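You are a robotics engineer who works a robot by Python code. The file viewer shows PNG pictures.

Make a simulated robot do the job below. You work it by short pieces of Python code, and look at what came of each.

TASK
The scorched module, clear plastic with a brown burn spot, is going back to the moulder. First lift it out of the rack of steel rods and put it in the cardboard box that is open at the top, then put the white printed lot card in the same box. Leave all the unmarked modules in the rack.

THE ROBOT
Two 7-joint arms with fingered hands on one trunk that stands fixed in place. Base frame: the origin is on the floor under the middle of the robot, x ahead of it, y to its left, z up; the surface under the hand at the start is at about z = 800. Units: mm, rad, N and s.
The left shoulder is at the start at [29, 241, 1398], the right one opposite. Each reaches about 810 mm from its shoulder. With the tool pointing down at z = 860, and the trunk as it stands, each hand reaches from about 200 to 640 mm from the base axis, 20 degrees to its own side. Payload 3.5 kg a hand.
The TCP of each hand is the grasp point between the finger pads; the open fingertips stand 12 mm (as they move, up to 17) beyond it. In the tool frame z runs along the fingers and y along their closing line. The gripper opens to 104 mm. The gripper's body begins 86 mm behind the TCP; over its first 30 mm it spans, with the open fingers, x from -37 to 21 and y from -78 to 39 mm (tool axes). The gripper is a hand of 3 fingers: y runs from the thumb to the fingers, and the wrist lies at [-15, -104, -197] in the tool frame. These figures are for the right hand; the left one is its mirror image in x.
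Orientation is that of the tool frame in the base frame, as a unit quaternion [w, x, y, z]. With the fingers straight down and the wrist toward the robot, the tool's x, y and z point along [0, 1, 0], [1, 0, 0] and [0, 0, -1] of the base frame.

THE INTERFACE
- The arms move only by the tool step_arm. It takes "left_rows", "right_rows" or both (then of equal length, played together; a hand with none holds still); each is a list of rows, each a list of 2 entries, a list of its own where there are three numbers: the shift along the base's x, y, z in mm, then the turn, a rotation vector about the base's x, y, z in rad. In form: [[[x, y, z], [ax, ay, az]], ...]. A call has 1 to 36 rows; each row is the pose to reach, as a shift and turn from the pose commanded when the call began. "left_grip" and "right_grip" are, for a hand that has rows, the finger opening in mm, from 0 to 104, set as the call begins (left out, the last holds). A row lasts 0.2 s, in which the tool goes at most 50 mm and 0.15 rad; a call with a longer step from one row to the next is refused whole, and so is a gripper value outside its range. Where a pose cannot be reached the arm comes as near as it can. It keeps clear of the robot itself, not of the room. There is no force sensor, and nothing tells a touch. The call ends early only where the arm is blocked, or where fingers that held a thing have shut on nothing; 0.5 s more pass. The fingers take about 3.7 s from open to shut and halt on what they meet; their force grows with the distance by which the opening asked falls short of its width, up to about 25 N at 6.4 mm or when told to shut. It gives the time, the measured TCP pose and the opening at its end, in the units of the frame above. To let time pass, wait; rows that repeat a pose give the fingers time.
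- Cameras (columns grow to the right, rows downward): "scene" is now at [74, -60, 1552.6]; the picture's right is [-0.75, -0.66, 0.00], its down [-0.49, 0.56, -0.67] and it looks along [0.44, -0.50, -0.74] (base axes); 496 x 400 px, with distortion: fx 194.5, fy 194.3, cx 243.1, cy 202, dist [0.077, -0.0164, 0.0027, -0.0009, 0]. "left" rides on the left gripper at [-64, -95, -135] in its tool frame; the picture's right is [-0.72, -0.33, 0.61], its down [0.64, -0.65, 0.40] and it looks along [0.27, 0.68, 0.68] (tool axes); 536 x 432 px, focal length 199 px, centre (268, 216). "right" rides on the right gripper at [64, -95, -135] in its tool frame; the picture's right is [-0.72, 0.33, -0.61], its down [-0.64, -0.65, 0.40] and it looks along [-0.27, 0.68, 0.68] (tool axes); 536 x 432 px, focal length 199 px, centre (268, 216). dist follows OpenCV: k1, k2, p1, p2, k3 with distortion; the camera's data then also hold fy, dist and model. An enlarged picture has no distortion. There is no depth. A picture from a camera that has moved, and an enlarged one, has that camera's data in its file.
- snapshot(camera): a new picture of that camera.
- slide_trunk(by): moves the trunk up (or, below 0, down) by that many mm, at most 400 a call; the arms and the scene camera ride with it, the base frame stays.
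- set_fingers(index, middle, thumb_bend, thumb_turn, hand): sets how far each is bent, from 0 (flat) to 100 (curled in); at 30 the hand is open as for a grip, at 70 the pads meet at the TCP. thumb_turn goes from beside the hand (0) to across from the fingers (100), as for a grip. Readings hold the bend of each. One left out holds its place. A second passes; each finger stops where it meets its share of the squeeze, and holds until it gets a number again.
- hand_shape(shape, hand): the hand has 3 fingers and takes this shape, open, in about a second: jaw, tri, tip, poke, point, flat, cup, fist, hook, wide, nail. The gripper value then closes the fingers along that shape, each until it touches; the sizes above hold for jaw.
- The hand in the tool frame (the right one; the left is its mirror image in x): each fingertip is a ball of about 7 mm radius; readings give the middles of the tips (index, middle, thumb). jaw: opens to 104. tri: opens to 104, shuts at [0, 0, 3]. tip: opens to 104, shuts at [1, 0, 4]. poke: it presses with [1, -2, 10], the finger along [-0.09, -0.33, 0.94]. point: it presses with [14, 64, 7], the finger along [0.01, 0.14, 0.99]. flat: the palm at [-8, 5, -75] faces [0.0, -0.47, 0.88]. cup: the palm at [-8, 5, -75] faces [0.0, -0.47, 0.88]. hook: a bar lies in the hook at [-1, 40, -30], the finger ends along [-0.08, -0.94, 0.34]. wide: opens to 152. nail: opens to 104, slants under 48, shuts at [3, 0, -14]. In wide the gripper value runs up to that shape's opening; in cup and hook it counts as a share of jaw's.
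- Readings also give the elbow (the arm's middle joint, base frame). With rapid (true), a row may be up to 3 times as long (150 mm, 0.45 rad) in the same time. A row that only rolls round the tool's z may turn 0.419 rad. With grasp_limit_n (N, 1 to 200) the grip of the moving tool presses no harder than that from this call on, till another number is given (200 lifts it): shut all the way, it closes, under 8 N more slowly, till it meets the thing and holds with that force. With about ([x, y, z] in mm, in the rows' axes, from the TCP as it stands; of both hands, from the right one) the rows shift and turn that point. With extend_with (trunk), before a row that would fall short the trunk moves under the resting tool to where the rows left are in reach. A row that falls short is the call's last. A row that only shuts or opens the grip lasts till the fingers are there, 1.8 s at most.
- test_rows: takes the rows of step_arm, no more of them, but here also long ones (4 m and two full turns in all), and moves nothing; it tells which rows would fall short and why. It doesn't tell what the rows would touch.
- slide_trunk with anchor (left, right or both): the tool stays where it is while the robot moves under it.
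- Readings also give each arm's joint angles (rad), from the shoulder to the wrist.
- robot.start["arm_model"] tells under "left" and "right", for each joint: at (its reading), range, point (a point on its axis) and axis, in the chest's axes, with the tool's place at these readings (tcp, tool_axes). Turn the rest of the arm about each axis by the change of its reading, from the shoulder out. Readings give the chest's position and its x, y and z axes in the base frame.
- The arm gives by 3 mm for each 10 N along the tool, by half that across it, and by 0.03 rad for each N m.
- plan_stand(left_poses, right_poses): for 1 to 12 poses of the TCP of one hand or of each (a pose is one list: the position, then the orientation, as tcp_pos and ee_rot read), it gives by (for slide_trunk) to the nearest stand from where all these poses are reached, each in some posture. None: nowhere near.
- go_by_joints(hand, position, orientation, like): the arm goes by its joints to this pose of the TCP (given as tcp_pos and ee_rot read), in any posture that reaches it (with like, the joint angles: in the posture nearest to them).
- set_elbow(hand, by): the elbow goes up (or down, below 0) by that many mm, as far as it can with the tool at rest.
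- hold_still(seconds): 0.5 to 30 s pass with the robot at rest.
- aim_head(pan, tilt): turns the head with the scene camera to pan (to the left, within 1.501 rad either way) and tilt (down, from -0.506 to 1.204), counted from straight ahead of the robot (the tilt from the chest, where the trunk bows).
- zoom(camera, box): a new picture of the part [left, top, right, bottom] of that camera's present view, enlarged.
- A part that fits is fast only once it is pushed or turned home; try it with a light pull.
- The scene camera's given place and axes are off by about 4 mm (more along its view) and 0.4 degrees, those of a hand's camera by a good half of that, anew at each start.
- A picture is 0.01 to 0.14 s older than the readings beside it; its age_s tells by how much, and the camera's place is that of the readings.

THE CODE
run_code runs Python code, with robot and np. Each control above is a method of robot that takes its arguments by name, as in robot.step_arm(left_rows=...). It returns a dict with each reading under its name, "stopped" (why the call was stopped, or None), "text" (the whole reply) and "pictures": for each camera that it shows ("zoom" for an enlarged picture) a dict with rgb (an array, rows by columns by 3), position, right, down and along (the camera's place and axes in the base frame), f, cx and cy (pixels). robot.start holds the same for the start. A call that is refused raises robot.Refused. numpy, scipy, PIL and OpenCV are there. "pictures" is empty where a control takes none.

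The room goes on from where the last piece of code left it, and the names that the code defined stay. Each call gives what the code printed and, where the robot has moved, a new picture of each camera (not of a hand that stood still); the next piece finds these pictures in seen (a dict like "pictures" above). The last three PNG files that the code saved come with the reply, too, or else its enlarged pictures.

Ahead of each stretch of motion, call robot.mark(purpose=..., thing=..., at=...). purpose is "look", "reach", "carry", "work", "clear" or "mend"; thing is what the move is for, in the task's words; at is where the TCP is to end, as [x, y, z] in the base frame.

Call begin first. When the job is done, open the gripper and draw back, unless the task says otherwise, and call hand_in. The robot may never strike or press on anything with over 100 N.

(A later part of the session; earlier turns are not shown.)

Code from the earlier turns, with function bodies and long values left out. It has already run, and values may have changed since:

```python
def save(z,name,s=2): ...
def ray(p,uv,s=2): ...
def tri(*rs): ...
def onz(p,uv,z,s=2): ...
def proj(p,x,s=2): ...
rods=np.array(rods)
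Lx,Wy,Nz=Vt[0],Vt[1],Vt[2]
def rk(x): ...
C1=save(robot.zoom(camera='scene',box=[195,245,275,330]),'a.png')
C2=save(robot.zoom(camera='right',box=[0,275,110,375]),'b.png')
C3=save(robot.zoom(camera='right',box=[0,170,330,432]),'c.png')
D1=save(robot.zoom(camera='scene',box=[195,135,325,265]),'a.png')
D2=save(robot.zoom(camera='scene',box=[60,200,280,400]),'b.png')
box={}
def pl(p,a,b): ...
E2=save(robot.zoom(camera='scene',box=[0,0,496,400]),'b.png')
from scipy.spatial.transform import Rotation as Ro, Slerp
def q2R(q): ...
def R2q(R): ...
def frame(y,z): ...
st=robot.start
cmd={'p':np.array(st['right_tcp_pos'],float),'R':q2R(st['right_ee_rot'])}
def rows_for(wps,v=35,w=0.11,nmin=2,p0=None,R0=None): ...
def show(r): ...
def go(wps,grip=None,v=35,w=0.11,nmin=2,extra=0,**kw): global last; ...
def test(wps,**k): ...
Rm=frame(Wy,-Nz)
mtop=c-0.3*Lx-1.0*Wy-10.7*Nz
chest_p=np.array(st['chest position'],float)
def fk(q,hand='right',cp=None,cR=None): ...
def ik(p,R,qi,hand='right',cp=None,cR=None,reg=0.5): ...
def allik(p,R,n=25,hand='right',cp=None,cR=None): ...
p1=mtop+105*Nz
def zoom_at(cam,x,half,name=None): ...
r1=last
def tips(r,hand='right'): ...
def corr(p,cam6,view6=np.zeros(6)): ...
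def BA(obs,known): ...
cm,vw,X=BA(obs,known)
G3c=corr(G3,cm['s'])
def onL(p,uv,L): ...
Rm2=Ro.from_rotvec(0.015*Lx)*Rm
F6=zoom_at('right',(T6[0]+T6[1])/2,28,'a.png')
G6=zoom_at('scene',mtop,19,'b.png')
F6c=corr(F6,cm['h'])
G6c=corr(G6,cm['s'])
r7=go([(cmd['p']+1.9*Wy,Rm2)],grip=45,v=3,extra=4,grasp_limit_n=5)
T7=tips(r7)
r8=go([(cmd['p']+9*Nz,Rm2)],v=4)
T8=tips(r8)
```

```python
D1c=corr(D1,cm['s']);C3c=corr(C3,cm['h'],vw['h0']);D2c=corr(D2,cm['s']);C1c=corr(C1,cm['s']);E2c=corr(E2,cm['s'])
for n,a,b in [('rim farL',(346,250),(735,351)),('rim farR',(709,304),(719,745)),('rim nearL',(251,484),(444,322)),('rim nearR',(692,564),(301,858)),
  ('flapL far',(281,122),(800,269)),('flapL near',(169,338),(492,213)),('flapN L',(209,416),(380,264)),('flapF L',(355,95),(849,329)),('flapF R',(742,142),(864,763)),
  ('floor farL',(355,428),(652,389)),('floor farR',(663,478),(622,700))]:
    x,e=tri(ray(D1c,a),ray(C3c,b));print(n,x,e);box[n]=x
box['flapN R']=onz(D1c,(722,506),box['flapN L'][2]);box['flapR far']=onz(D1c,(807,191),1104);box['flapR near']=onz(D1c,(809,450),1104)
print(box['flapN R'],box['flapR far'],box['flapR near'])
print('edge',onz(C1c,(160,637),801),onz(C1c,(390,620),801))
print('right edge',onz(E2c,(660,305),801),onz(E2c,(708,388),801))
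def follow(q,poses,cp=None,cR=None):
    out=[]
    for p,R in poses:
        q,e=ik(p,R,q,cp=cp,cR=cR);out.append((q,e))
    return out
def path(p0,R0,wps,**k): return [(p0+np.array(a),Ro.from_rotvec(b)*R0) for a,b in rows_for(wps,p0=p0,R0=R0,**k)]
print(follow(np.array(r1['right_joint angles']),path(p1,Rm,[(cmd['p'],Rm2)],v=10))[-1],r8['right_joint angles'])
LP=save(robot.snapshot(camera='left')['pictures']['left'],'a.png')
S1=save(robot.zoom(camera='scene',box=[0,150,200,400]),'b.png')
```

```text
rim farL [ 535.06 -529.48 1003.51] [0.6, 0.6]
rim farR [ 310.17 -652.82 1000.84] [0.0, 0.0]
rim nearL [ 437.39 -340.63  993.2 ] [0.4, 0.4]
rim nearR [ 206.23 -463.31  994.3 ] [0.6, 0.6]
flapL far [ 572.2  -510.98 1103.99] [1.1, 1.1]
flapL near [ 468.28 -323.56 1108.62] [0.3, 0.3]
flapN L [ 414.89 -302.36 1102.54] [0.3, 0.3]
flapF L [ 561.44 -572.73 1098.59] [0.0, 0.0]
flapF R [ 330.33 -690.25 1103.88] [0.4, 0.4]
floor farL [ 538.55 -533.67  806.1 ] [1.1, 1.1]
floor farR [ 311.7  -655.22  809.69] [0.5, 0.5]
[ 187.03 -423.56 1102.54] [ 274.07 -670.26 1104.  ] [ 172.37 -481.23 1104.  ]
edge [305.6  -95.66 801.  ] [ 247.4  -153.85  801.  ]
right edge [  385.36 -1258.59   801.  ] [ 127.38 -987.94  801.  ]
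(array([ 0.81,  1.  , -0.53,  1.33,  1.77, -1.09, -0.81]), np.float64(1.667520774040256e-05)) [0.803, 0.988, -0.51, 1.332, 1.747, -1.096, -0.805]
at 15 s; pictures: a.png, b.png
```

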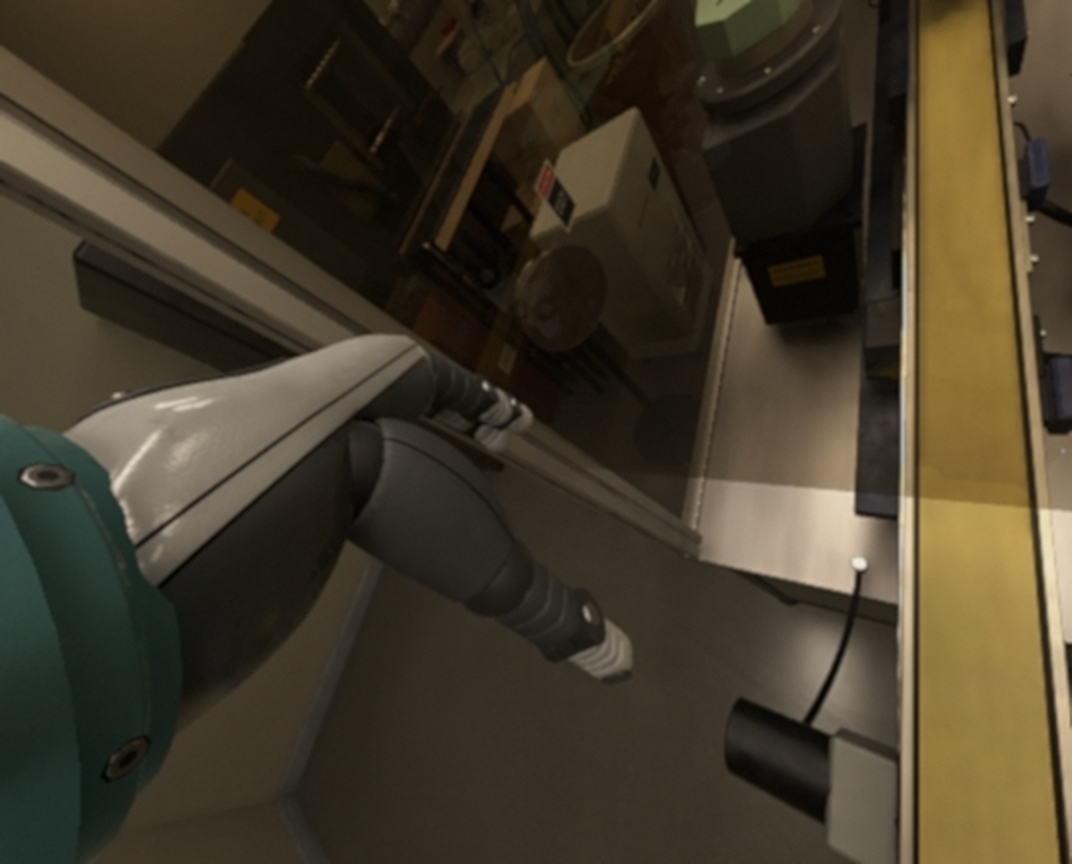

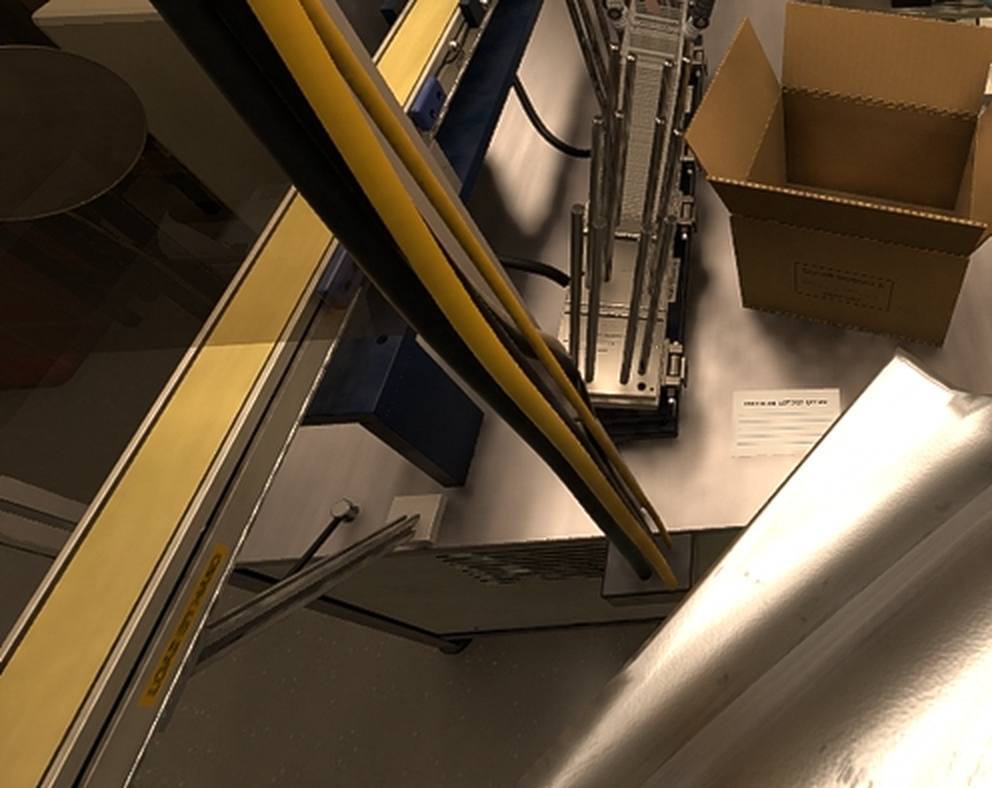

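```python
U=np.array([1,1,0])/2**.5;V=np.array([1,-1,0])/2**.5;Z=np.array([0,0,1.])
def uv(x): return np.array([x@U,x@V,x[2]])
S1c=corr(S1,cm['s'])
for n,a,b in [('belt L',(917,498),(207,346)),('belt R',(1033,508),(272,343)),('blue',(1057,392),(340,280)),('blue2',(1037,170),(427,103)),('gland',(859,564),(341,510))]:
    x,e=tri(ray(LP,a),ray(S1c,b));print(n,x,uv(x),e)
for p in [(735,705),(730,765),(830,735),(895,760),(830,850),(975,860)]: x=onz(LP,p,1200);print(p,x,uv(x))
ql=np.array(st['left_joint angles']);xl,_,pl_=fk(ql,'left');print(uv(xl),[uv(p) for p in pl_])
# obstacle cloud
def quad(a,b,c_,d,n=14):
    s=np.linspace(0,1,n);return np.array([(1-i)*((1-j)*a+j*b)+i*((1-j)*d+j*c_) for i in s for j in np.linspace(0,1,2*n)])
dn=lambda p:np.array([p[0],p[1],800.])
b_=box
boxpts=np.vstack([quad(b_[i],b_[j],dn(b_[j]),dn(b_[i])) for i,j in [('rim farL','rim farR'),('rim nearL','rim nearR'),('rim farL','rim nearL'),('rim farR','rim nearR')]]+
 [quad(b_['rim farL'],b_['rim farR'],b_['flapF R'],b_['flapF L']),quad(b_['rim nearL'],b_['rim nearR'],b_['flapN R'],b_['flapN L']),quad(b_['rim farL'],b_['rim nearL'],b_['flapL near'],b_['flapL far']),quad(b_['rim farR'],b_['rim nearR'],b_['flapR near'],b_['flapR far'])])
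rodpts=np.array([r+np.array([4,0,4])+k*Lx-s*Nz for r in rods for k in (-199,0) for s in np.arange(0,300,8)])
cabpts=np.array([[x,y,z] for x,y in [(295,-90),(310,-105),(290,-70)] for z in np.arange(700,1600,10)])
from scipy.spatial import cKDTree
trees={'box':cKDTree(boxpts),'rods':cKDTree(rodpts),'cable':cKDTree(cabpts)}
def body(q,cp=None,cR=None,op=60):
    x,R,pts=fk(q,cp=cp,cR=cR);T=lambda v:x+R@np.array(v,float);seg=lambda a,b:np.linspace(a,b,12)
    return {'upper':(seg(pts[1],pts[3]),55),'fore':(seg(pts[3],pts[5]),45),'wrist':(seg(pts[5],T([-12,-55,-130])),42),'palm':(seg(T([-8,-50,-120]),T([-5,25,-75])),33),
      'cam':(T([64,-95,-135])[None],30),'fing':(seg(T([-3,45,-55]),T([-3,op/2+8,3])),17),'thumb':(seg(T([0,-42,-90]),T([0,-op/2-10,0])),14)}
def clear(q,cp=None,cR=None,op=60):
    o=[]
    for n,(P,r) in body(q,cp,cR,op).items():
        for k,t in trees.items(): o.append((round(float(t.query(P)[0].min()-r)),n,k))
    return sorted(o)[:3]
ba=(b_['rim farL']-b_['rim farR']+b_['rim nearL']-b_['rim nearR']);ba[2]=0;ba/=np.linalg.norm(ba);bb=np.array([ba[1],-ba[0],0])
bc=np.mean([b_[k] for k in b_ if k.startswith('rim')],0);bc[2]=0;print(bc,ba,bb)
qn=np.array(r8['right_joint angles'])
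for dz in (0,-50,-100):
  for yaw in (0,-0.35,-0.7):
   for tilt in (0,0.15):
    cp=chest_p+[0,0,dz]
    yv=Ro.from_rotvec(yaw*Z).apply(ba)
    Rb=frame(yv,-Z);Rb=Rb*Ro.from_rotvec([tilt,0,0])
    pb=bc+35*yv+15*bb+Z*822
    ps=path(cmd['p'],Rm2,[(cmd['p']+35*Nz,Rm2),(pb+Z*340,Rb),(pb,Rb)])
    o=follow(qn,ps,cp=cp);print(dz,yaw,tilt,o[-1][0],round(o[-1][1],1),fk(o[-1][0],cp=cp)[2][[3,5]].ravel(),min(clear(q,cp)[0] for q,e in o[5:]))
```

```text
belt L [ 551.12   72.55 1114.26] [ 441.    338.4  1114.26] [12.2, 12.2]
belt R [ 510.32   37.12 1122.03] [ 387.1   334.6  1122.03] [10.7, 10.7]
blue [ 555.28  -27.52 1107.73] [ 373.18  412.1  1107.73] [2.6, 2.6]
blue2 [ 702.63 -178.05 1113.03] [ 370.93  622.74 1113.03] [1.6, 1.6]
gland [576.2  120.31 810.95] [492.51 322.36 810.95] [2.6, 2.6]
(735, 705) [ 483.52  263.7  1200.  ] [ 528.36  155.44 1200.  ]
(730, 765) [ 460.3   285.28 1200.  ] [ 527.2   123.76 1200.  ]
(830, 735) [ 453.72  226.17 1200.  ] [ 480.75  160.9  1200.  ]
(895, 760) [ 435.84  206.76 1200.  ] [ 454.38  161.98 1200.  ]
(830, 850) [ 416.59  259.65 1200.  ] [ 478.17  110.98 1200.  ]
(975, 860) [ 399.42  205.84 1200.  ] [ 427.98  136.89 1200.  ]
[ 564.13  224.08 1377.19] [array([ 142.9 , -102.89, 1398.31]), array([ 190.28, -150.26, 1398.31]), array([ 278.22, -131.11, 1388.58]), array([ 481.03,  -65.96, 1386.  ]), array([ 506.5 ,    3.36, 1443.62]), array([ 501.13,  139.84, 1574.57]), array([ 524.4 ,  163.21, 1530.6 ])]
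[ 372.21 -496.56    0.  ] [0.88 0.47 0.  ] [ 0.47 -0.88  0.  ]
0 0 0 [ 0.45  0.74 -0.61  0.51  2.01 -0.73 -1.58] 0.0 [ 147.02 -430.27 1194.35  325.41 -556.06 1019.27] (-6, 'fore', 'box')
0 0 0.15 [ 0.51  0.73 -0.66  0.55  1.73 -0.74 -1.3 ] 0.0 [ 158.22 -428.06 1199.18  352.38 -541.5  1032.66] (17, 'fore', 'box')
0 -0.35 0 [ 0.3   0.81 -0.6   0.78  1.79 -0.43 -0.98] 0.0 [ 111.93 -446.94 1193.16  312.8  -534.75 1019.26] (-18, 'fore', 'box')
0 -0.35 0.15 [ 0.43  0.79 -0.72  0.72  1.56 -0.54 -0.73] 0.0 [ 137.3  -442.22 1200.5   343.12 -530.33 1032.65] (7, 'fore', 'box')
0 -0.7 0 [ 0.41  0.93 -1.04  0.94  0.87 -0.18  0.54] 0.0 [ 116.01 -467.38 1217.98  308.24 -510.41 1019.24] (-11, 'fore', 'box')
0 -0.7 0.15 [ 0.42  0.85 -0.84  0.84  1.18 -0.43  0.06] 0.0 [ 129.26 -452.76 1207.4   338.25 -516.66 1032.64] (6, 'fore', 'box')
-50 0 0 [ 0.36  0.97 -0.76  0.93  2.03 -0.61 -1.27] 0.0 [ 109.83 -478.61 1179.98  325.41 -556.05 1019.27] (-29, 'fore', 'box')
-50 0 0.15 [ 0.44  0.95 -0.77  0.94  1.7  -0.7  -0.99] 0.0 [ 124.77 -473.31 1180.46  352.38 -541.5  1032.66] (-13, 'fore', 'box')
-50 -0.35 0 [ 0.32  1.04 -0.83  1.09  1.69 -0.33 -0.58] 0.0 [  96.13 -489.87 1190.55  312.79 -534.74 1019.26] (-34, 'fore', 'box')
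-50 -0.35 0.15 [ 0.42  1.   -0.84  1.04  1.47 -0.54 -0.4 ] 0.0 [ 115.7  -482.34 1188.46  343.12 -530.32 1032.65] (-14, 'fore', 'box')
-50 -0.7 0 [ 0.35  1.08 -0.95  1.21  0.71 -0.31  0.74] 0.0 [  95.16 -495.87 1200.03  308.23 -510.42 1019.24] (-29, 'fore', 'box')
-50 -0.7 0.15 [ 0.42  1.03 -0.9   1.12  1.06 -0.51  0.34] 0.0 [ 111.47 -487.32 1193.92  338.25 -516.66 1032.64] (-12, 'fore', 'box')
-100 0 0 [ 0.4   1.16 -0.88  1.17  2.05 -0.55 -1.09] 0.0 [  97.07 -507.67 1173.6   325.4  -556.05 1019.26] (-43, 'fore', 'box')
-100 0 0.15 [ 0.47  1.11 -0.86  1.16  1.7  -0.7  -0.8 ] 0.0 [ 111.01 -501.14 1168.34  352.37 -541.5  1032.65] (-28, 'fore', 'box')
-100 -0.35 0 [ 0.42  1.22 -1.01  1.31  1.58 -0.3  -0.29] 0.0 [  91.02 -515.7  1188.83  312.79 -534.74 1019.25] (-37, 'fore', 'box')
-100 -0.35 0.15 [ 0.48  1.16 -0.94  1.25  1.43 -0.56 -0.2 ] 0.0 [ 105.25 -507.57 1178.25  343.11 -530.32 1032.65] (-24, 'fore', 'box')
-100 -0.7 0 [ 0.4   1.24 -1.01  1.41  0.7  -0.38  0.86] 0.0 [  86.98 -517.21 1190.41  308.23 -510.42 1019.24] (-35, 'fore', 'box')
-100 -0.7 0.15 [ 0.47  1.18 -0.97  1.32  1.05 -0.57  0.48] 0.0 [ 102.01 -510.33 1182.48  338.24 -516.66 1032.64] (-25, 'fore', 'box')
at 15 s; pictures: none, as the robot has not moved
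```

```python
res=[]
for yaw in (0.25,0,-0.2):
 for tilt in (0.12,0.25):
  for da,db in ((35,15),(35,40),(15,40),(15,20),(50,30)):
    yv=Ro.from_rotvec(yaw*Z).apply(ba)
    Rb=frame(yv,-Z)*Ro.from_rotvec([tilt,0,0])
    pb=bc+da*ba+db*bb+Z*(815+35*tilt)
    ps=path(cmd['p'],Rm2,[(cmd['p']+35*Nz,Rm2),(pb+Z*340,Rb),(pb,Rb)],v=60)
    o=follow(qn,ps);print(yaw,tilt,da,db,o[-1][0],round(o[-1][1],1),min(clear(q)[0] for q,e in o[4:]),clear(o[-1][0])[:2])
```

```text
0.25 0.12 35 15 [ 0.66  0.62 -0.64  0.2   1.82 -0.91 -1.79] 6.3 (25, 'wrist', 'box') [(26, 'fore', 'box'), (28, 'wrist', 'box')]
0.25 0.12 35 40 [ 0.68  0.64 -0.66  0.2   1.83 -0.89 -1.8 ] 20.1 (8, 'wrist', 'box') [(21, 'wrist', 'box'), (24, 'fore', 'box')]
0.25 0.12 15 40 [ 0.65  0.67 -0.65  0.2   1.86 -0.91 -1.83] 16.8 (5, 'wrist', 'box') [(17, 'wrist', 'box'), (20, 'fore', 'box')]
0.25 0.12 15 20 [ 0.64  0.65 -0.67  0.2   1.88 -0.93 -1.83] 5.8 (17, 'fore', 'box') [(22, 'fore', 'box'), (22, 'wrist', 'box')]
0.25 0.12 50 30 [ 0.69  0.61 -0.65  0.2   1.79 -0.88 -1.77] 17.3 (12, 'fing', 'box') [(15, 'fing', 'box'), (16, 'palm', 'box')]
0.25 0.25 35 15 [ 0.72  0.6  -0.69  0.2   1.63 -0.91 -1.63] 1.9 (19, 'palm', 'box') [(19, 'palm', 'box'), (22, 'fing', 'box')]
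0.25 0.25 35 40 [ 0.73  0.62 -0.72  0.2   1.66 -0.88 -1.64] 15.6 (9, 'wrist', 'box') [(21, 'wrist', 'box'), (23, 'palm', 'box')]
0.25 0.25 15 40 [ 0.7   0.64 -0.68  0.2   1.67 -0.9  -1.68] 11.7 (7, 'wrist', 'box') [(17, 'wrist', 'box'), (24, 'fore', 'box')]
0.25 0.25 15 20 [ 0.69  0.63 -0.68  0.2   1.67 -0.92 -1.67] 0.6 (23, 'wrist', 'box') [(23, 'wrist', 'box'), (26, 'fore', 'box')]
0.25 0.25 50 30 [ 0.74  0.59 -0.68  0.2   1.6  -0.88 -1.61] 13.3 (4, 'palm', 'box') [(8, 'palm', 'box'), (10, 'fing', 'box')]
0 0.12 35 15 [ 0.5   0.72 -0.64  0.51  1.78 -0.74 -1.38] 0.0 (13, 'fore', 'box') [(18, 'fore', 'box'), (27, 'fing', 'box')]
0 0.12 35 40 [ 0.66  0.63 -0.61  0.2   1.81 -0.79 -1.6 ] 8.6 (13, 'wrist', 'box') [(22, 'wrist', 'box'), (25, 'fore', 'box')]
0 0.12 15 40 [ 0.63  0.66 -0.64  0.2   1.89 -0.82 -1.64] 5.4 (13, 'fore', 'box') [(18, 'wrist', 'box'), (21, 'fore', 'box')]
0 0.12 15 20 [ 0.47  0.76 -0.67  0.52  1.87 -0.74 -1.42] 0.0 (3, 'fore', 'box') [(6, 'fore', 'box'), (28, 'wrist', 'box')]
0 0.12 50 30 [ 0.67  0.61 -0.61  0.2   1.78 -0.79 -1.57] 5.8 (11, 'fing', 'box') [(13, 'fing', 'box'), (14, 'palm', 'box')]
0 0.25 35 15 [ 0.56  0.71 -0.71  0.53  1.57 -0.78 -1.16] 0.0 (18, 'palm', 'box') [(18, 'palm', 'box'), (20, 'fing', 'box')]
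0 0.25 35 40 [ 0.71  0.61 -0.68  0.2   1.63 -0.8  -1.41] 7.7 (13, 'wrist', 'box') [(20, 'palm', 'box'), (21, 'wrist', 'box')]
0 0.25 15 40 [ 0.69  0.64 -0.67  0.2   1.67 -0.83 -1.45] 3.8 (13, 'wrist', 'box') [(16, 'wrist', 'box'), (24, 'fore', 'box')]
0 0.25 15 20 [ 0.52  0.76 -0.71  0.57  1.62 -0.78 -1.18] 0.0 (23, 'fore', 'box') [(23, 'fore', 'box'), (32, 'wrist', 'box')]
0 0.25 50 30 [ 0.73  0.59 -0.67  0.2   1.58 -0.8  -1.37] 5.4 (3, 'palm', 'box') [(5, 'palm', 'box'), (7, 'fing', 'box')]
-0.2 0.12 35 15 [ 0.41  0.78 -0.67  0.71  1.68 -0.58 -1.  ] 0.0 (2, 'fore', 'box') [(2, 'fore', 'box'), (14, 'cam', 'box')]
-0.2 0.12 35 40 [ 0.59  0.65 -0.58  0.31  1.75 -0.7  -1.33] 0.0 (15, 'fore', 'box') [(21, 'wrist', 'box'), (22, 'fore', 'box')]
-0.2 0.12 15 40 [ 0.49  0.74 -0.62  0.47  1.8  -0.67 -1.26] 0.0 (3, 'fore', 'box') [(9, 'fore', 'box'), (21, 'wrist', 'box')]
-0.2 0.12 15 20 [ 0.38  0.82 -0.69  0.72  1.77 -0.57 -1.05] 0.0 (-8, 'fore', 'box') [(-8, 'fore', 'box'), (19, 'cam', 'box')]
-0.2 0.12 50 30 [ 0.54  0.67 -0.6   0.45  1.68 -0.66 -1.18] 0.0 (12, 'fing', 'box') [(13, 'fing', 'box'), (14, 'palm', 'box')]
-0.2 0.25 35 15 [ 0.5   0.76 -0.74  0.68  1.49 -0.69 -0.81] 0.0 (18, 'cam', 'box') [(18, 'cam', 'box'), (20, 'palm', 'box')]
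-0.2 0.25 35 40 [ 0.71  0.61 -0.65  0.2   1.57 -0.75 -1.2 ] 1.3 (18, 'wrist', 'box') [(19, 'wrist', 'box'), (20, 'palm', 'box')]
-0.2 0.25 15 40 [ 0.59  0.71 -0.68  0.42  1.59 -0.74 -1.08] 0.0 (18, 'wrist', 'box') [(18, 'wrist', 'box'), (21, 'palm', 'box')]
-0.2 0.25 15 20 [ 0.47  0.8  -0.74  0.7   1.54 -0.68 -0.85] 0.0 (14, 'fore', 'box') [(14, 'fore', 'box'), (23, 'cam', 'box')]
-0.2 0.25 50 30 [ 0.67  0.62 -0.67  0.33  1.52 -0.73 -1.06] 0.0 (5, 'palm', 'box') [(5, 'palm', 'box'), (7, 'fing', 'box')]
at 15 s; pictures: none, as the robot has not moved
```

```python
Rb=frame(ba,-Z)*Ro.from_rotvec([0.22,0,0])
pb=bc+20*ba+17*bb+Z*822
P0=cmd['p'].copy()
wps=[(P0+14*Nz,Rm2),(P0+32*Nz,Rm2),(P0+45*Nz+np.array([-45,-40,0]),Slerp([0,1],Ro.concatenate([Rm2,Rb]))(0.3)),(pb+Z*345+np.array([25,25,0]),Rb),(pb+Z*260,Rb),(pb+Z*110,Rb)]
ps=path(P0,Rm2,wps,v=24);print(len(ps));o=follow(qn,ps)
print([clear(q)[0] for q,e in o]);print([rk(p).round(1) for p,_ in ps[:5]])
t=robot.test_rows(right_rows=rows_for(wps+[(pb,Rb)],v=24))['text'];print(t)
if 'short' not in t:
    r9=go(wps,v=24)
    F9=zoom_at('right',cmd['p'],130,'a.png')
    G9=zoom_at('scene',bc+Z*1050,65,'b.png')
```

```text
21
[(31, 'fing', 'rods'), (38, 'fing', 'rods'), (44, 'fing', 'rods'), (57, 'fing', 'rods'), (58, 'fing', 'rods'), (57, 'fing', 'rods'), (60, 'fing', 'rods'), (69, 'fing', 'rods'), (75, 'fing', 'box'), (76, 'fing', 'box'), (79, 'fing', 'box'), (81, 'fing', 'box'), (80, 'fing', 'box'), (74, 'fing', 'box'), (66, 'fing', 'box'), (58, 'fing', 'box'), (51, 'fing', 'box'), (43, 'fing', 'box'), (37, 'fing', 'box'), (36, 'fing', 'box'), (35, 'palm', 'box')]
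[array([ 0.9,  3.9, 13.5]), array([ 0.9,  4.6, 33.3]), array([ 0.5, -6.9, 45.8]), array([ -1. , -29.8,  57.7]), array([ -2.7, -53.4,  66.5])]
every row is in reach
right fingertips at the last pose, as now bent (base frame): [[422.0, -482.0, 811.0], [431.0, -496.0, 811.0], [369.0, -518.0, 826.0]]
t 19.1 stopped None tcp [397.4, -502.2, 931.9] rot [-0.056, 0.507, 0.855, -0.094] open 50.8 
 tips [[6.3, 33.3, 4.0], [-11.1, 34.5, 3.5], [1.2, -33.2, 2.9]] bend [50.0, 50.0, 50.0, 100.0] 
 q [0.417, 1.127, -0.752, 1.213, 1.576, -0.798, -0.719] elbow [103.5, -504.8, 1271.9] chest [9.1, 0.1, 1398.3]
 err [-0.48 -0.17 -0.1 ] [ 0.   -0.    0.01]
at 19 s; pictures: scene, right, a.png, b.png
```

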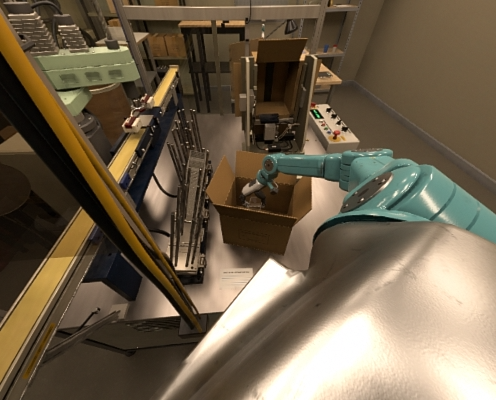

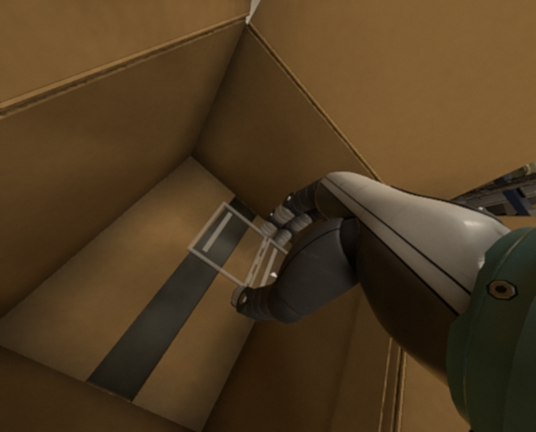

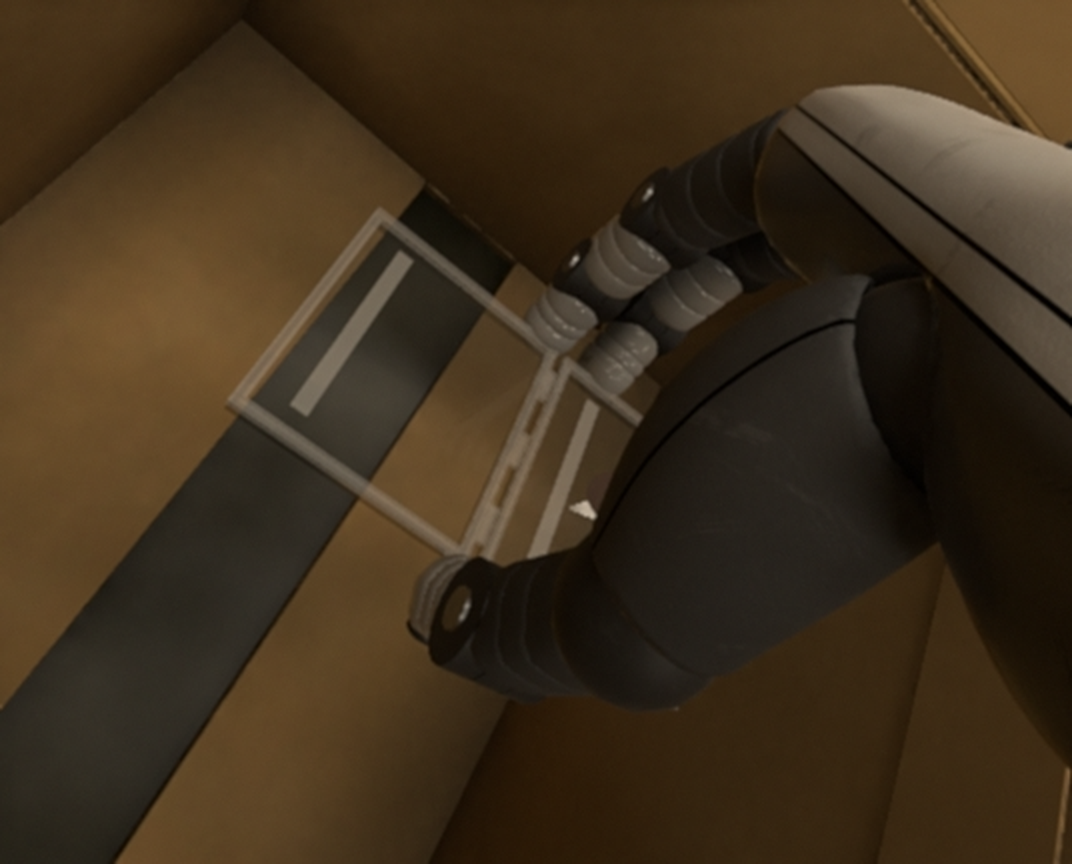

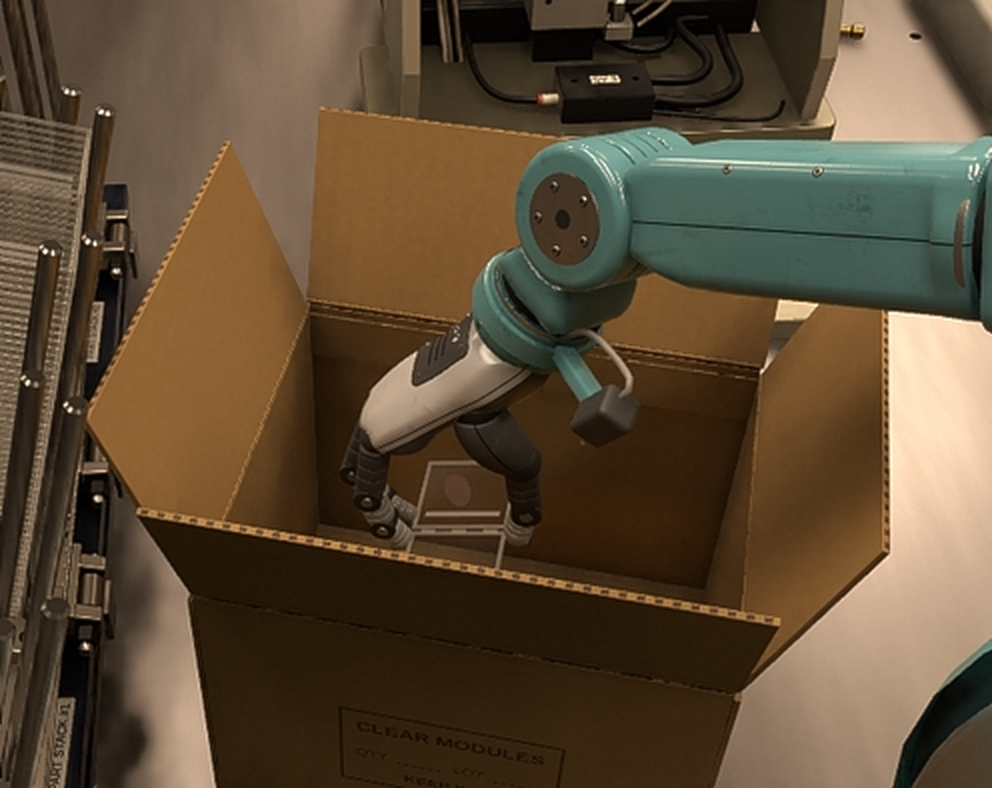

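```python
F9c=corr(F9,cm['h'])
for a,b in [((427,183),(518,381)),((515,262),(568,386))]:
    print(*tri(ray(F9c,a),ray(C3c,b)))
Rc=corr(seen['right'],cm['h'])
for a,b in [((86,380),(447,733)),((132,401),(516,720)),((201,431),(622,700))]:
    print(*tri(ray(Rc,a,1),ray(C3c,b)))
q9=np.array(r9['right_joint angles'])
for tilt in (0.22,0.15):
    Rb2=frame(ba,-Z)*Ro.from_rotvec([tilt,0,0])
    o=follow(q9,path(cmd['p'],Rb,[(pb+(0.22-tilt)*150*ba,Rb2)],v=24));print([clear(q)[0] for q,e in o],o[-1])
```

```text
[ 477.38 -417.58  804.29] [1.4, 1.4]
[ 497.55 -458.94  805.68] [0.6, 0.6]
[ 251.14 -537.21  810.23] [0.9, 0.9]
[ 271.79 -583.01  799.  ] [1.2, 1.2]
[ 311.8  -664.68  787.97] [0.2, 0.2]
[(36, 'fing', 'box'), (36, 'fing', 'box'), (33, 'fore', 'box'), (25, 'fore', 'box'), (19, 'fore', 'box'), (19, 'fore', 'box'), (21, 'fore', 'box')] (array([ 0.51,  0.75, -0.71,  0.57,  1.67, -0.76, -1.21]), np.float64(0.0010202983744591419))
[(35, 'palm', 'box'), (35, 'fing', 'box'), (31, 'fore', 'box'), (22, 'fore', 'box'), (15, 'fore', 'box'), (15, 'fore', 'box'), (18, 'fore', 'box')] (array([ 0.5 ,  0.73, -0.65,  0.54,  1.74, -0.75, -1.32]), np.float64(0.0012990735207621638))
at 19 s; pictures: none, as the robot has not moved
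```

```python
Rb2=frame(ba,-Z)*Ro.from_rotvec([0.18,0,0])
pb2=pb+7*ba+1*Z
r10=go([(pb2,Rb2)],v=20)
G10=zoom_at('scene',bc+Z*1050,65,'b.png')
if not r10['stopped'] and abs(r10['right_tcp_pos'][2]-pb2[2])<5:
    robot.mark(purpose='clear',thing='scorched module',at=(pb2+Z*330).tolist())
    r11=robot.step_arm(right_rows=[[[0,0,0],[0,0,0]]],right_grip=68);show(r11)
    F11=zoom_at('right',cmd['p'],130,'a.png')
```

```text
t 21.0 stopped None tcp [404.4, -499.9, 824.4] rot [-0.045, 0.509, 0.856, -0.078] open 50.8 
 tips [[6.3, 33.3, 4.0], [-11.3, 33.1, 3.8], [1.2, -33.2, 2.9]] bend [50.0, 50.0, 50.0, 100.0] 
 q [0.501, 0.747, -0.663, 0.571, 1.686, -0.757, -1.26] elbow [157.7, -433.5, 1201.6] chest [8.8, 0.5, 1398.3]
 err [ 0.36 -1.2   1.4 ] [-0. -0.  0.]
t 22.7 stopped None tcp [403.2, -501.1, 825.6] rot [-0.043, 0.509, 0.856, -0.077] open 67.6 
 tips [[6.0, 41.5, 4.0], [-10.1, 42.2, 3.0], [0.6, -41.8, 3.9]] bend [44.0, 44.0, 45.0, 99.0] 
 q [0.494, 0.756, -0.661, 0.586, 1.688, -0.752, -1.255] elbow [150.6, -434.2, 1202.1] chest [9.1, 0.3, 1397.0]
at 23 s; pictures: scene, right, b.png, a.png
```

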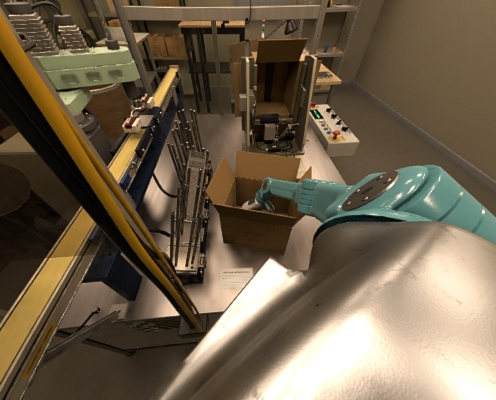

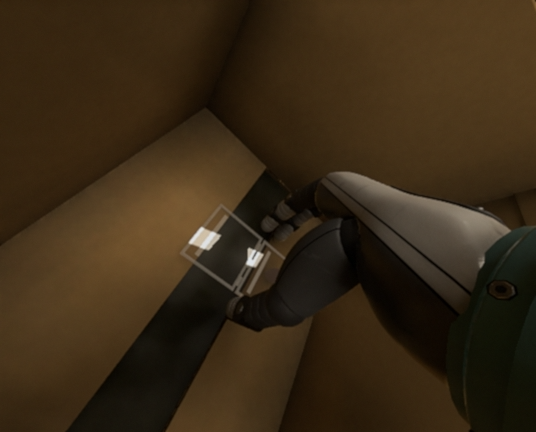

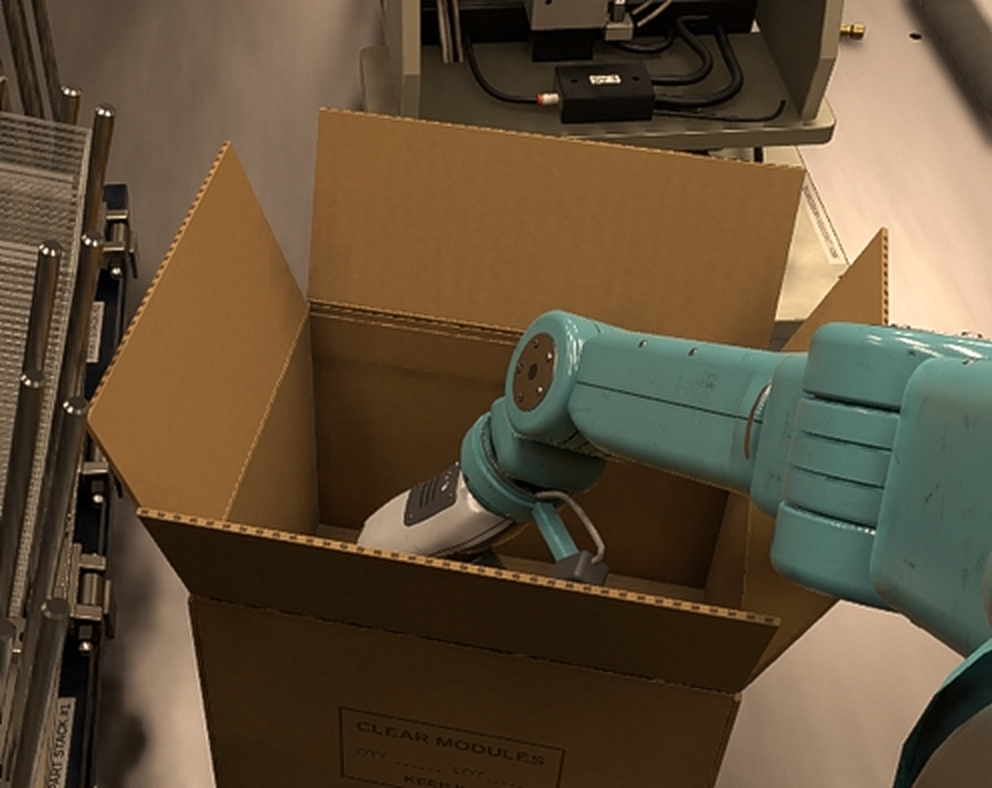

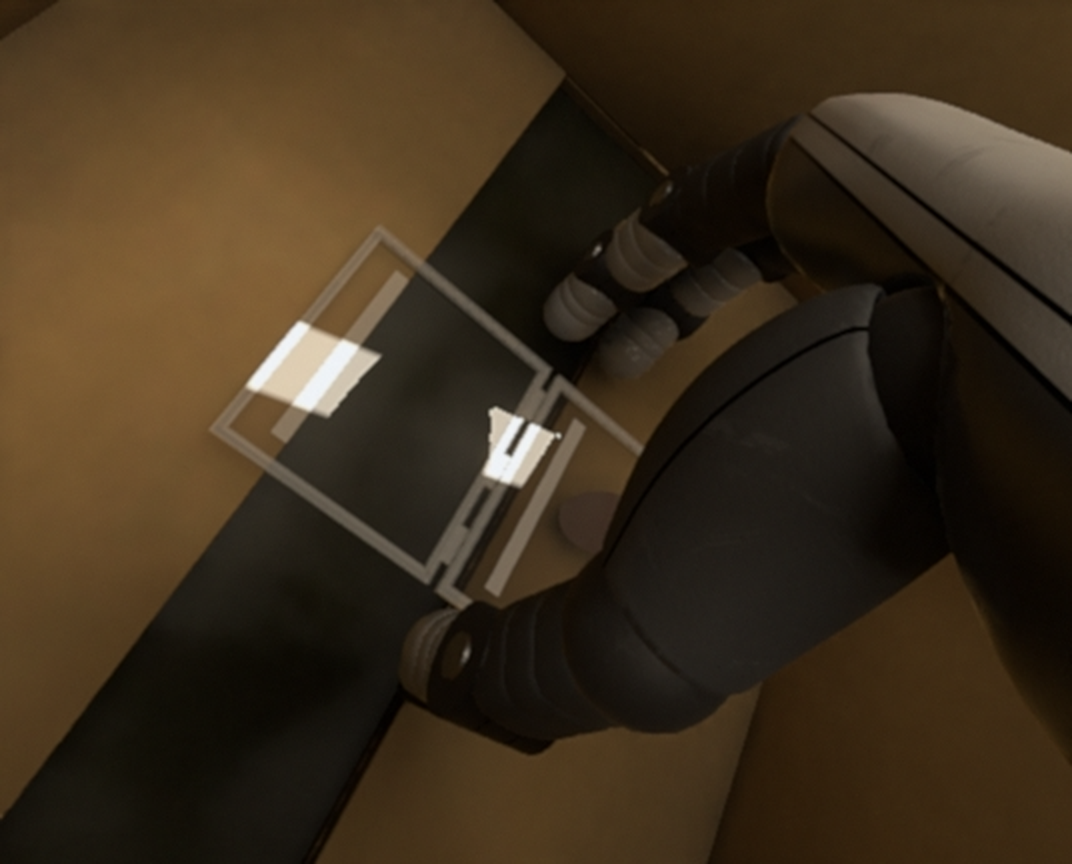

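```python
def P(u,v,z): return u*U+v*V+z*Z
def pose(p,R): return [float(k) for k in p]+R2q(R)
def Rpinch(az,pitch,up=1):
    az,pitch=np.radians([az,pitch]);z=np.array([np.cos(az)*np.cos(pitch),np.sin(az)*np.cos(pitch),-np.sin(pitch)])
    return frame(up*Z,z)
def Rdown(az,tilt=0): a=np.radians(az);return frame([np.cos(a),np.sin(a),0],-Z)*Ro.from_rotvec([tilt,0,0])
import time
t0=time.time()
for up,pitch in ((1,20),(-1,10)):
  for u in (0,-70,-140):
    print(up,u,[(az,robot.plan_stand(right_poses=[pose(P(u,258,801),Rpinch(az,pitch,up))])['text']) for az in (-20,0,20)],round(time.time()-t0))
for az in (45,20,0,-25,-45):
    print(az,[robot.plan_stand(right_poses=[pose(p,Rdown(az))])['text'] for p in (P(19,400,812),P(0,305,812),P(-70,305,812))])
```

```text
1 0 [(-20, 'by: None'), (0, 'by: -200.0'), (20, 'by: -200.0')] 0
1 -70 [(-20, 'by: -200.0'), (0, 'by: -200.0'), (20, 'by: -200.0')] 1
1 -140 [(-20, 'by: -200.0'), (0, 'by: -300.0'), (20, 'by: -300.0')] 1
-1 0 [(-20, 'by: 0.0'), (0, 'by: 0.0'), (20, 'by: 0.0')] 2
-1 -70 [(-20, 'by: 0.0'), (0, 'by: 0.0'), (20, 'by: 0.0')] 3
-1 -140 [(-20, 'by: -100.0'), (0, 'by: -100.0'), (20, 'by: -100.0')] 3
45 ['by: 0.0', 'by: 0.0', 'by: 0.0']
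20 ['by: 0.0', 'by: 0.0', 'by: 0.0']
0 ['by: 0.0', 'by: 0.0', 'by: 0.0']
-25 ['by: 0.0', 'by: 0.0', 'by: 0.0']
-45 ['by: 0.0', 'by: 0.0', 'by: 0.0']
at 23 s; pictures: scene
```

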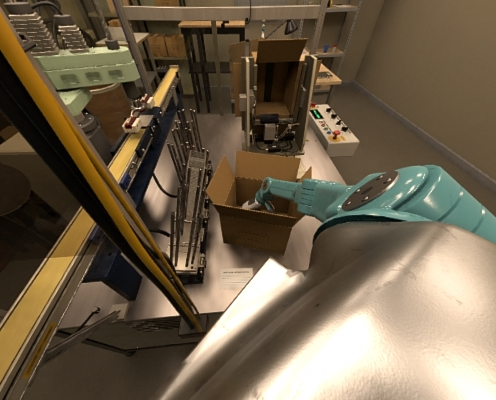

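```python
C2c=corr(C2,cm['h'],vw['h0'])
cardc=np.array([onz(C2c,p,801) for p in [(573,103),(536,600),(66,730),(154,163)]]);cc=cardc.mean(0)
cl=(cardc[0]-cardc[1]+cardc[3]-cardc[2]);cl/=np.linalg.norm(cl);print(cardc,cc,uv(cc),np.degrees(np.arctan2(cl[1],cl[0])))
vedge=283.5
trees['table']=cKDTree(np.array([P(u,v,800) for u in np.arange(-300,200,4) for v in np.arange(vedge,460,4)]+[P(u,vedge,z) for u in np.arange(-300,200,4) for z in np.arange(650,800,4)]))
q11=np.array(r11['right_joint angles'])
Rd0=Rdown(28,-0.015);Rd1=Rdown(-15,-0.015)
pd0=cc+20*cl;pd0[2]=813
wA=[(pb2+Z*150-7*ba,Rb2),(pb2+Z*290-15*ba-25*bb,Rb2),(P(-45,510,1155),Rdown(28,0.1)),(P(-50,400,1135),Rdown(28,0.05)),(P(-40,365,1030),Rd0),(P(0,368,910),Rd0),(pd0+Z*35,Rd0)]
ps=path(cmd['p'],cmd['R'],wA,v=38);o=follow(q11,ps);print(len(ps))
for (p,_),(q,e) in zip(ps,o): print(uv(p).round(),q,round(e,1),fk(q)[2][3].round(),clear(q,op=45)[:2])
print(robot.test_rows(right_rows=rows_for(wA,v=38))['text'])
qA=o[-1][0]
```

```text
[[ 362.33 -247.61  801.  ]
 [ 269.03 -333.57  801.  ]
 [ 217.41 -277.33  801.  ]
 [ 311.17 -191.64  801.  ]] [ 289.99 -262.54  801.  ] [ 19.41 390.7  801.  ] 42.53996120696271
24
[-68. 639. 838.] [ 0.46  0.81 -0.68  0.71  1.66 -0.75 -1.15] 0.0 [ 142. -447. 1208.] [(17, 'fore', 'box'), (32, 'cam', 'box')]
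[-69. 639. 868.] [ 0.42  0.92 -0.7   0.91  1.63 -0.75 -0.99] 0.0 [ 124. -470. 1225.] [(22, 'fore', 'box'), (33, 'fing', 'box')]
[-71. 639. 905.] [ 0.39  1.04 -0.7   1.09  1.61 -0.76 -0.85] 0.0 [ 109. -491. 1249.] [(35, 'fing', 'box'), (35, 'palm', 'box')]
[-72. 638. 942.] [ 0.37  1.15 -0.69  1.24  1.6  -0.79 -0.74] 0.0 [  97. -507. 1273.] [(37, 'fing', 'box'), (37, 'palm', 'box')]
[-74. 636. 979.] [ 0.37  1.24 -0.68  1.36  1.61 -0.81 -0.66] 0.0 [  88. -520. 1298.] [(44, 'fing', 'box'), (51, 'palm', 'box')]
[ -75.  632. 1019.] [ 0.37  1.34 -0.66  1.47  1.64 -0.84 -0.58] 0.0 [  79. -530. 1325.] [(60, 'fing', 'box'), (67, 'palm', 'box')]
[ -75.  626. 1061.] [ 0.38  1.44 -0.64  1.58  1.67 -0.87 -0.52] 0.0 [  70. -537. 1353.] [(75, 'fing', 'box'), (82, 'palm', 'box')]
[ -74.  617. 1096.] [ 0.39  1.53 -0.62  1.67  1.71 -0.9  -0.46] 0.0 [  61. -541. 1379.] [(89, 'fing', 'box'), (97, 'palm', 'box')]
[ -73.  605. 1119.] [ 0.4   1.61 -0.63  1.75  1.75 -0.87 -0.42] 0.0 [  52. -542. 1402.] [(101, 'fing', 'box'), (102, 'fing', 'rods')]
[ -64.  576. 1138.] [ 0.41  1.72 -0.66  1.91  1.77 -0.78 -0.32] 0.0 [  39. -541. 1432.] [(92, 'fing', 'rods'), (96, 'fing', 'box')]
[ -51.  536. 1152.] [ 0.42  1.82 -0.7   2.09  1.71 -0.68 -0.16] 0.0 [  27. -537. 1458.] [(64, 'fing', 'box'), (71, 'thumb', 'box')]
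[ -44.  500. 1155.] [ 0.43  1.89 -0.75  2.25  1.6  -0.59  0.01] 0.0 [  17. -533. 1477.] [(39, 'fing', 'box'), (48, 'thumb', 'box')]
[ -46.  458. 1151.] [ 0.47  1.96 -0.85  2.42  1.4  -0.5   0.22] 0.0 [   5. -528. 1492.] [(26, 'fing', 'box'), (38, 'thumb', 'box')]
[ -50.  419. 1143.] [ 0.54  1.98 -0.99  2.51  1.25 -0.47  0.34] 8.2 [  -6. -527. 1490.] [(35, 'fing', 'box'), (44, 'thumb', 'box')]
[ -49.  395. 1131.] [ 0.55  1.95 -1.07  2.51  1.21 -0.42  0.33] 21.8 [  -3. -530. 1481.] [(41, 'fing', 'box'), (46, 'thumb', 'box')]
[ -47.  381. 1100.] [ 0.51  1.87 -1.19  2.51  0.79 -0.37  0.63] 23.2 [   8. -536. 1459.] [(51, 'fing', 'box'), (54, 'thumb', 'box')]
[ -44.  370. 1058.] [ 0.48  1.75 -1.35  2.51  0.19 -0.45  1.07] 12.7 [  23. -542. 1424.] [(51, 'palm', 'box'), (63, 'wrist', 'box')]
[ -38.  363. 1020.] [ 0.44  1.62 -1.43  2.49 -0.08 -0.58  1.24] 0.0 [  38. -543. 1387.] [(60, 'wrist', 'box'), (64, 'palm', 'box')]
[-28. 361. 984.] [ 0.4   1.49 -1.45  2.39 -0.16 -0.61  1.27] 0.0 [  51. -539. 1350.] [(55, 'wrist', 'box'), (67, 'palm', 'box')]
[-15. 363. 948.] [ 0.39  1.37 -1.45  2.26 -0.19 -0.6   1.28] 0.0 [  63. -530. 1317.] [(55, 'fore', 'box'), (55, 'wrist', 'box')]
[ -2. 367. 914.] [ 0.38  1.26 -1.45  2.13 -0.21 -0.58  1.28] 0.0 [  74. -518. 1287.] [(37, 'fore', 'box'), (53, 'wrist', 'box')]
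[ 14. 375. 883.] [ 0.39  1.15 -1.46  1.98 -0.21 -0.54  1.28] 0.0 [  85. -504. 1261.] [(21, 'fore', 'box'), (53, 'wrist', 'box')]
[ 31. 386. 859.] [ 0.42  1.07 -1.46  1.86 -0.2  -0.49  1.26] 0.0 [  97. -491. 1242.] [(8, 'fore', 'box'), (40, 'fing', 'table')]
[ 39. 392. 848.] [ 0.43  1.03 -1.47  1.79 -0.18 -0.47  1.26] 0.0 [ 103. -483. 1234.] [(3, 'fore', 'box'), (28, 'fing', 'table')]
right hand would fall short: row 14, 15, 16, 17, 18 (row 14: joint 4 at its end (1 is at the shoulder); short by 13.0 mm and 0.0 rad; another posture of the arm reaches the last pose; with extend_with the robot looks for a place from which the rows are in reach)
right fingertips at the last pose, as now bent (base frame): [[338.0, -224.0, 844.0], [347.0, -239.0, 845.0], [268.0, -269.0, 844.0]]
at 23 s; pictures: scene
```

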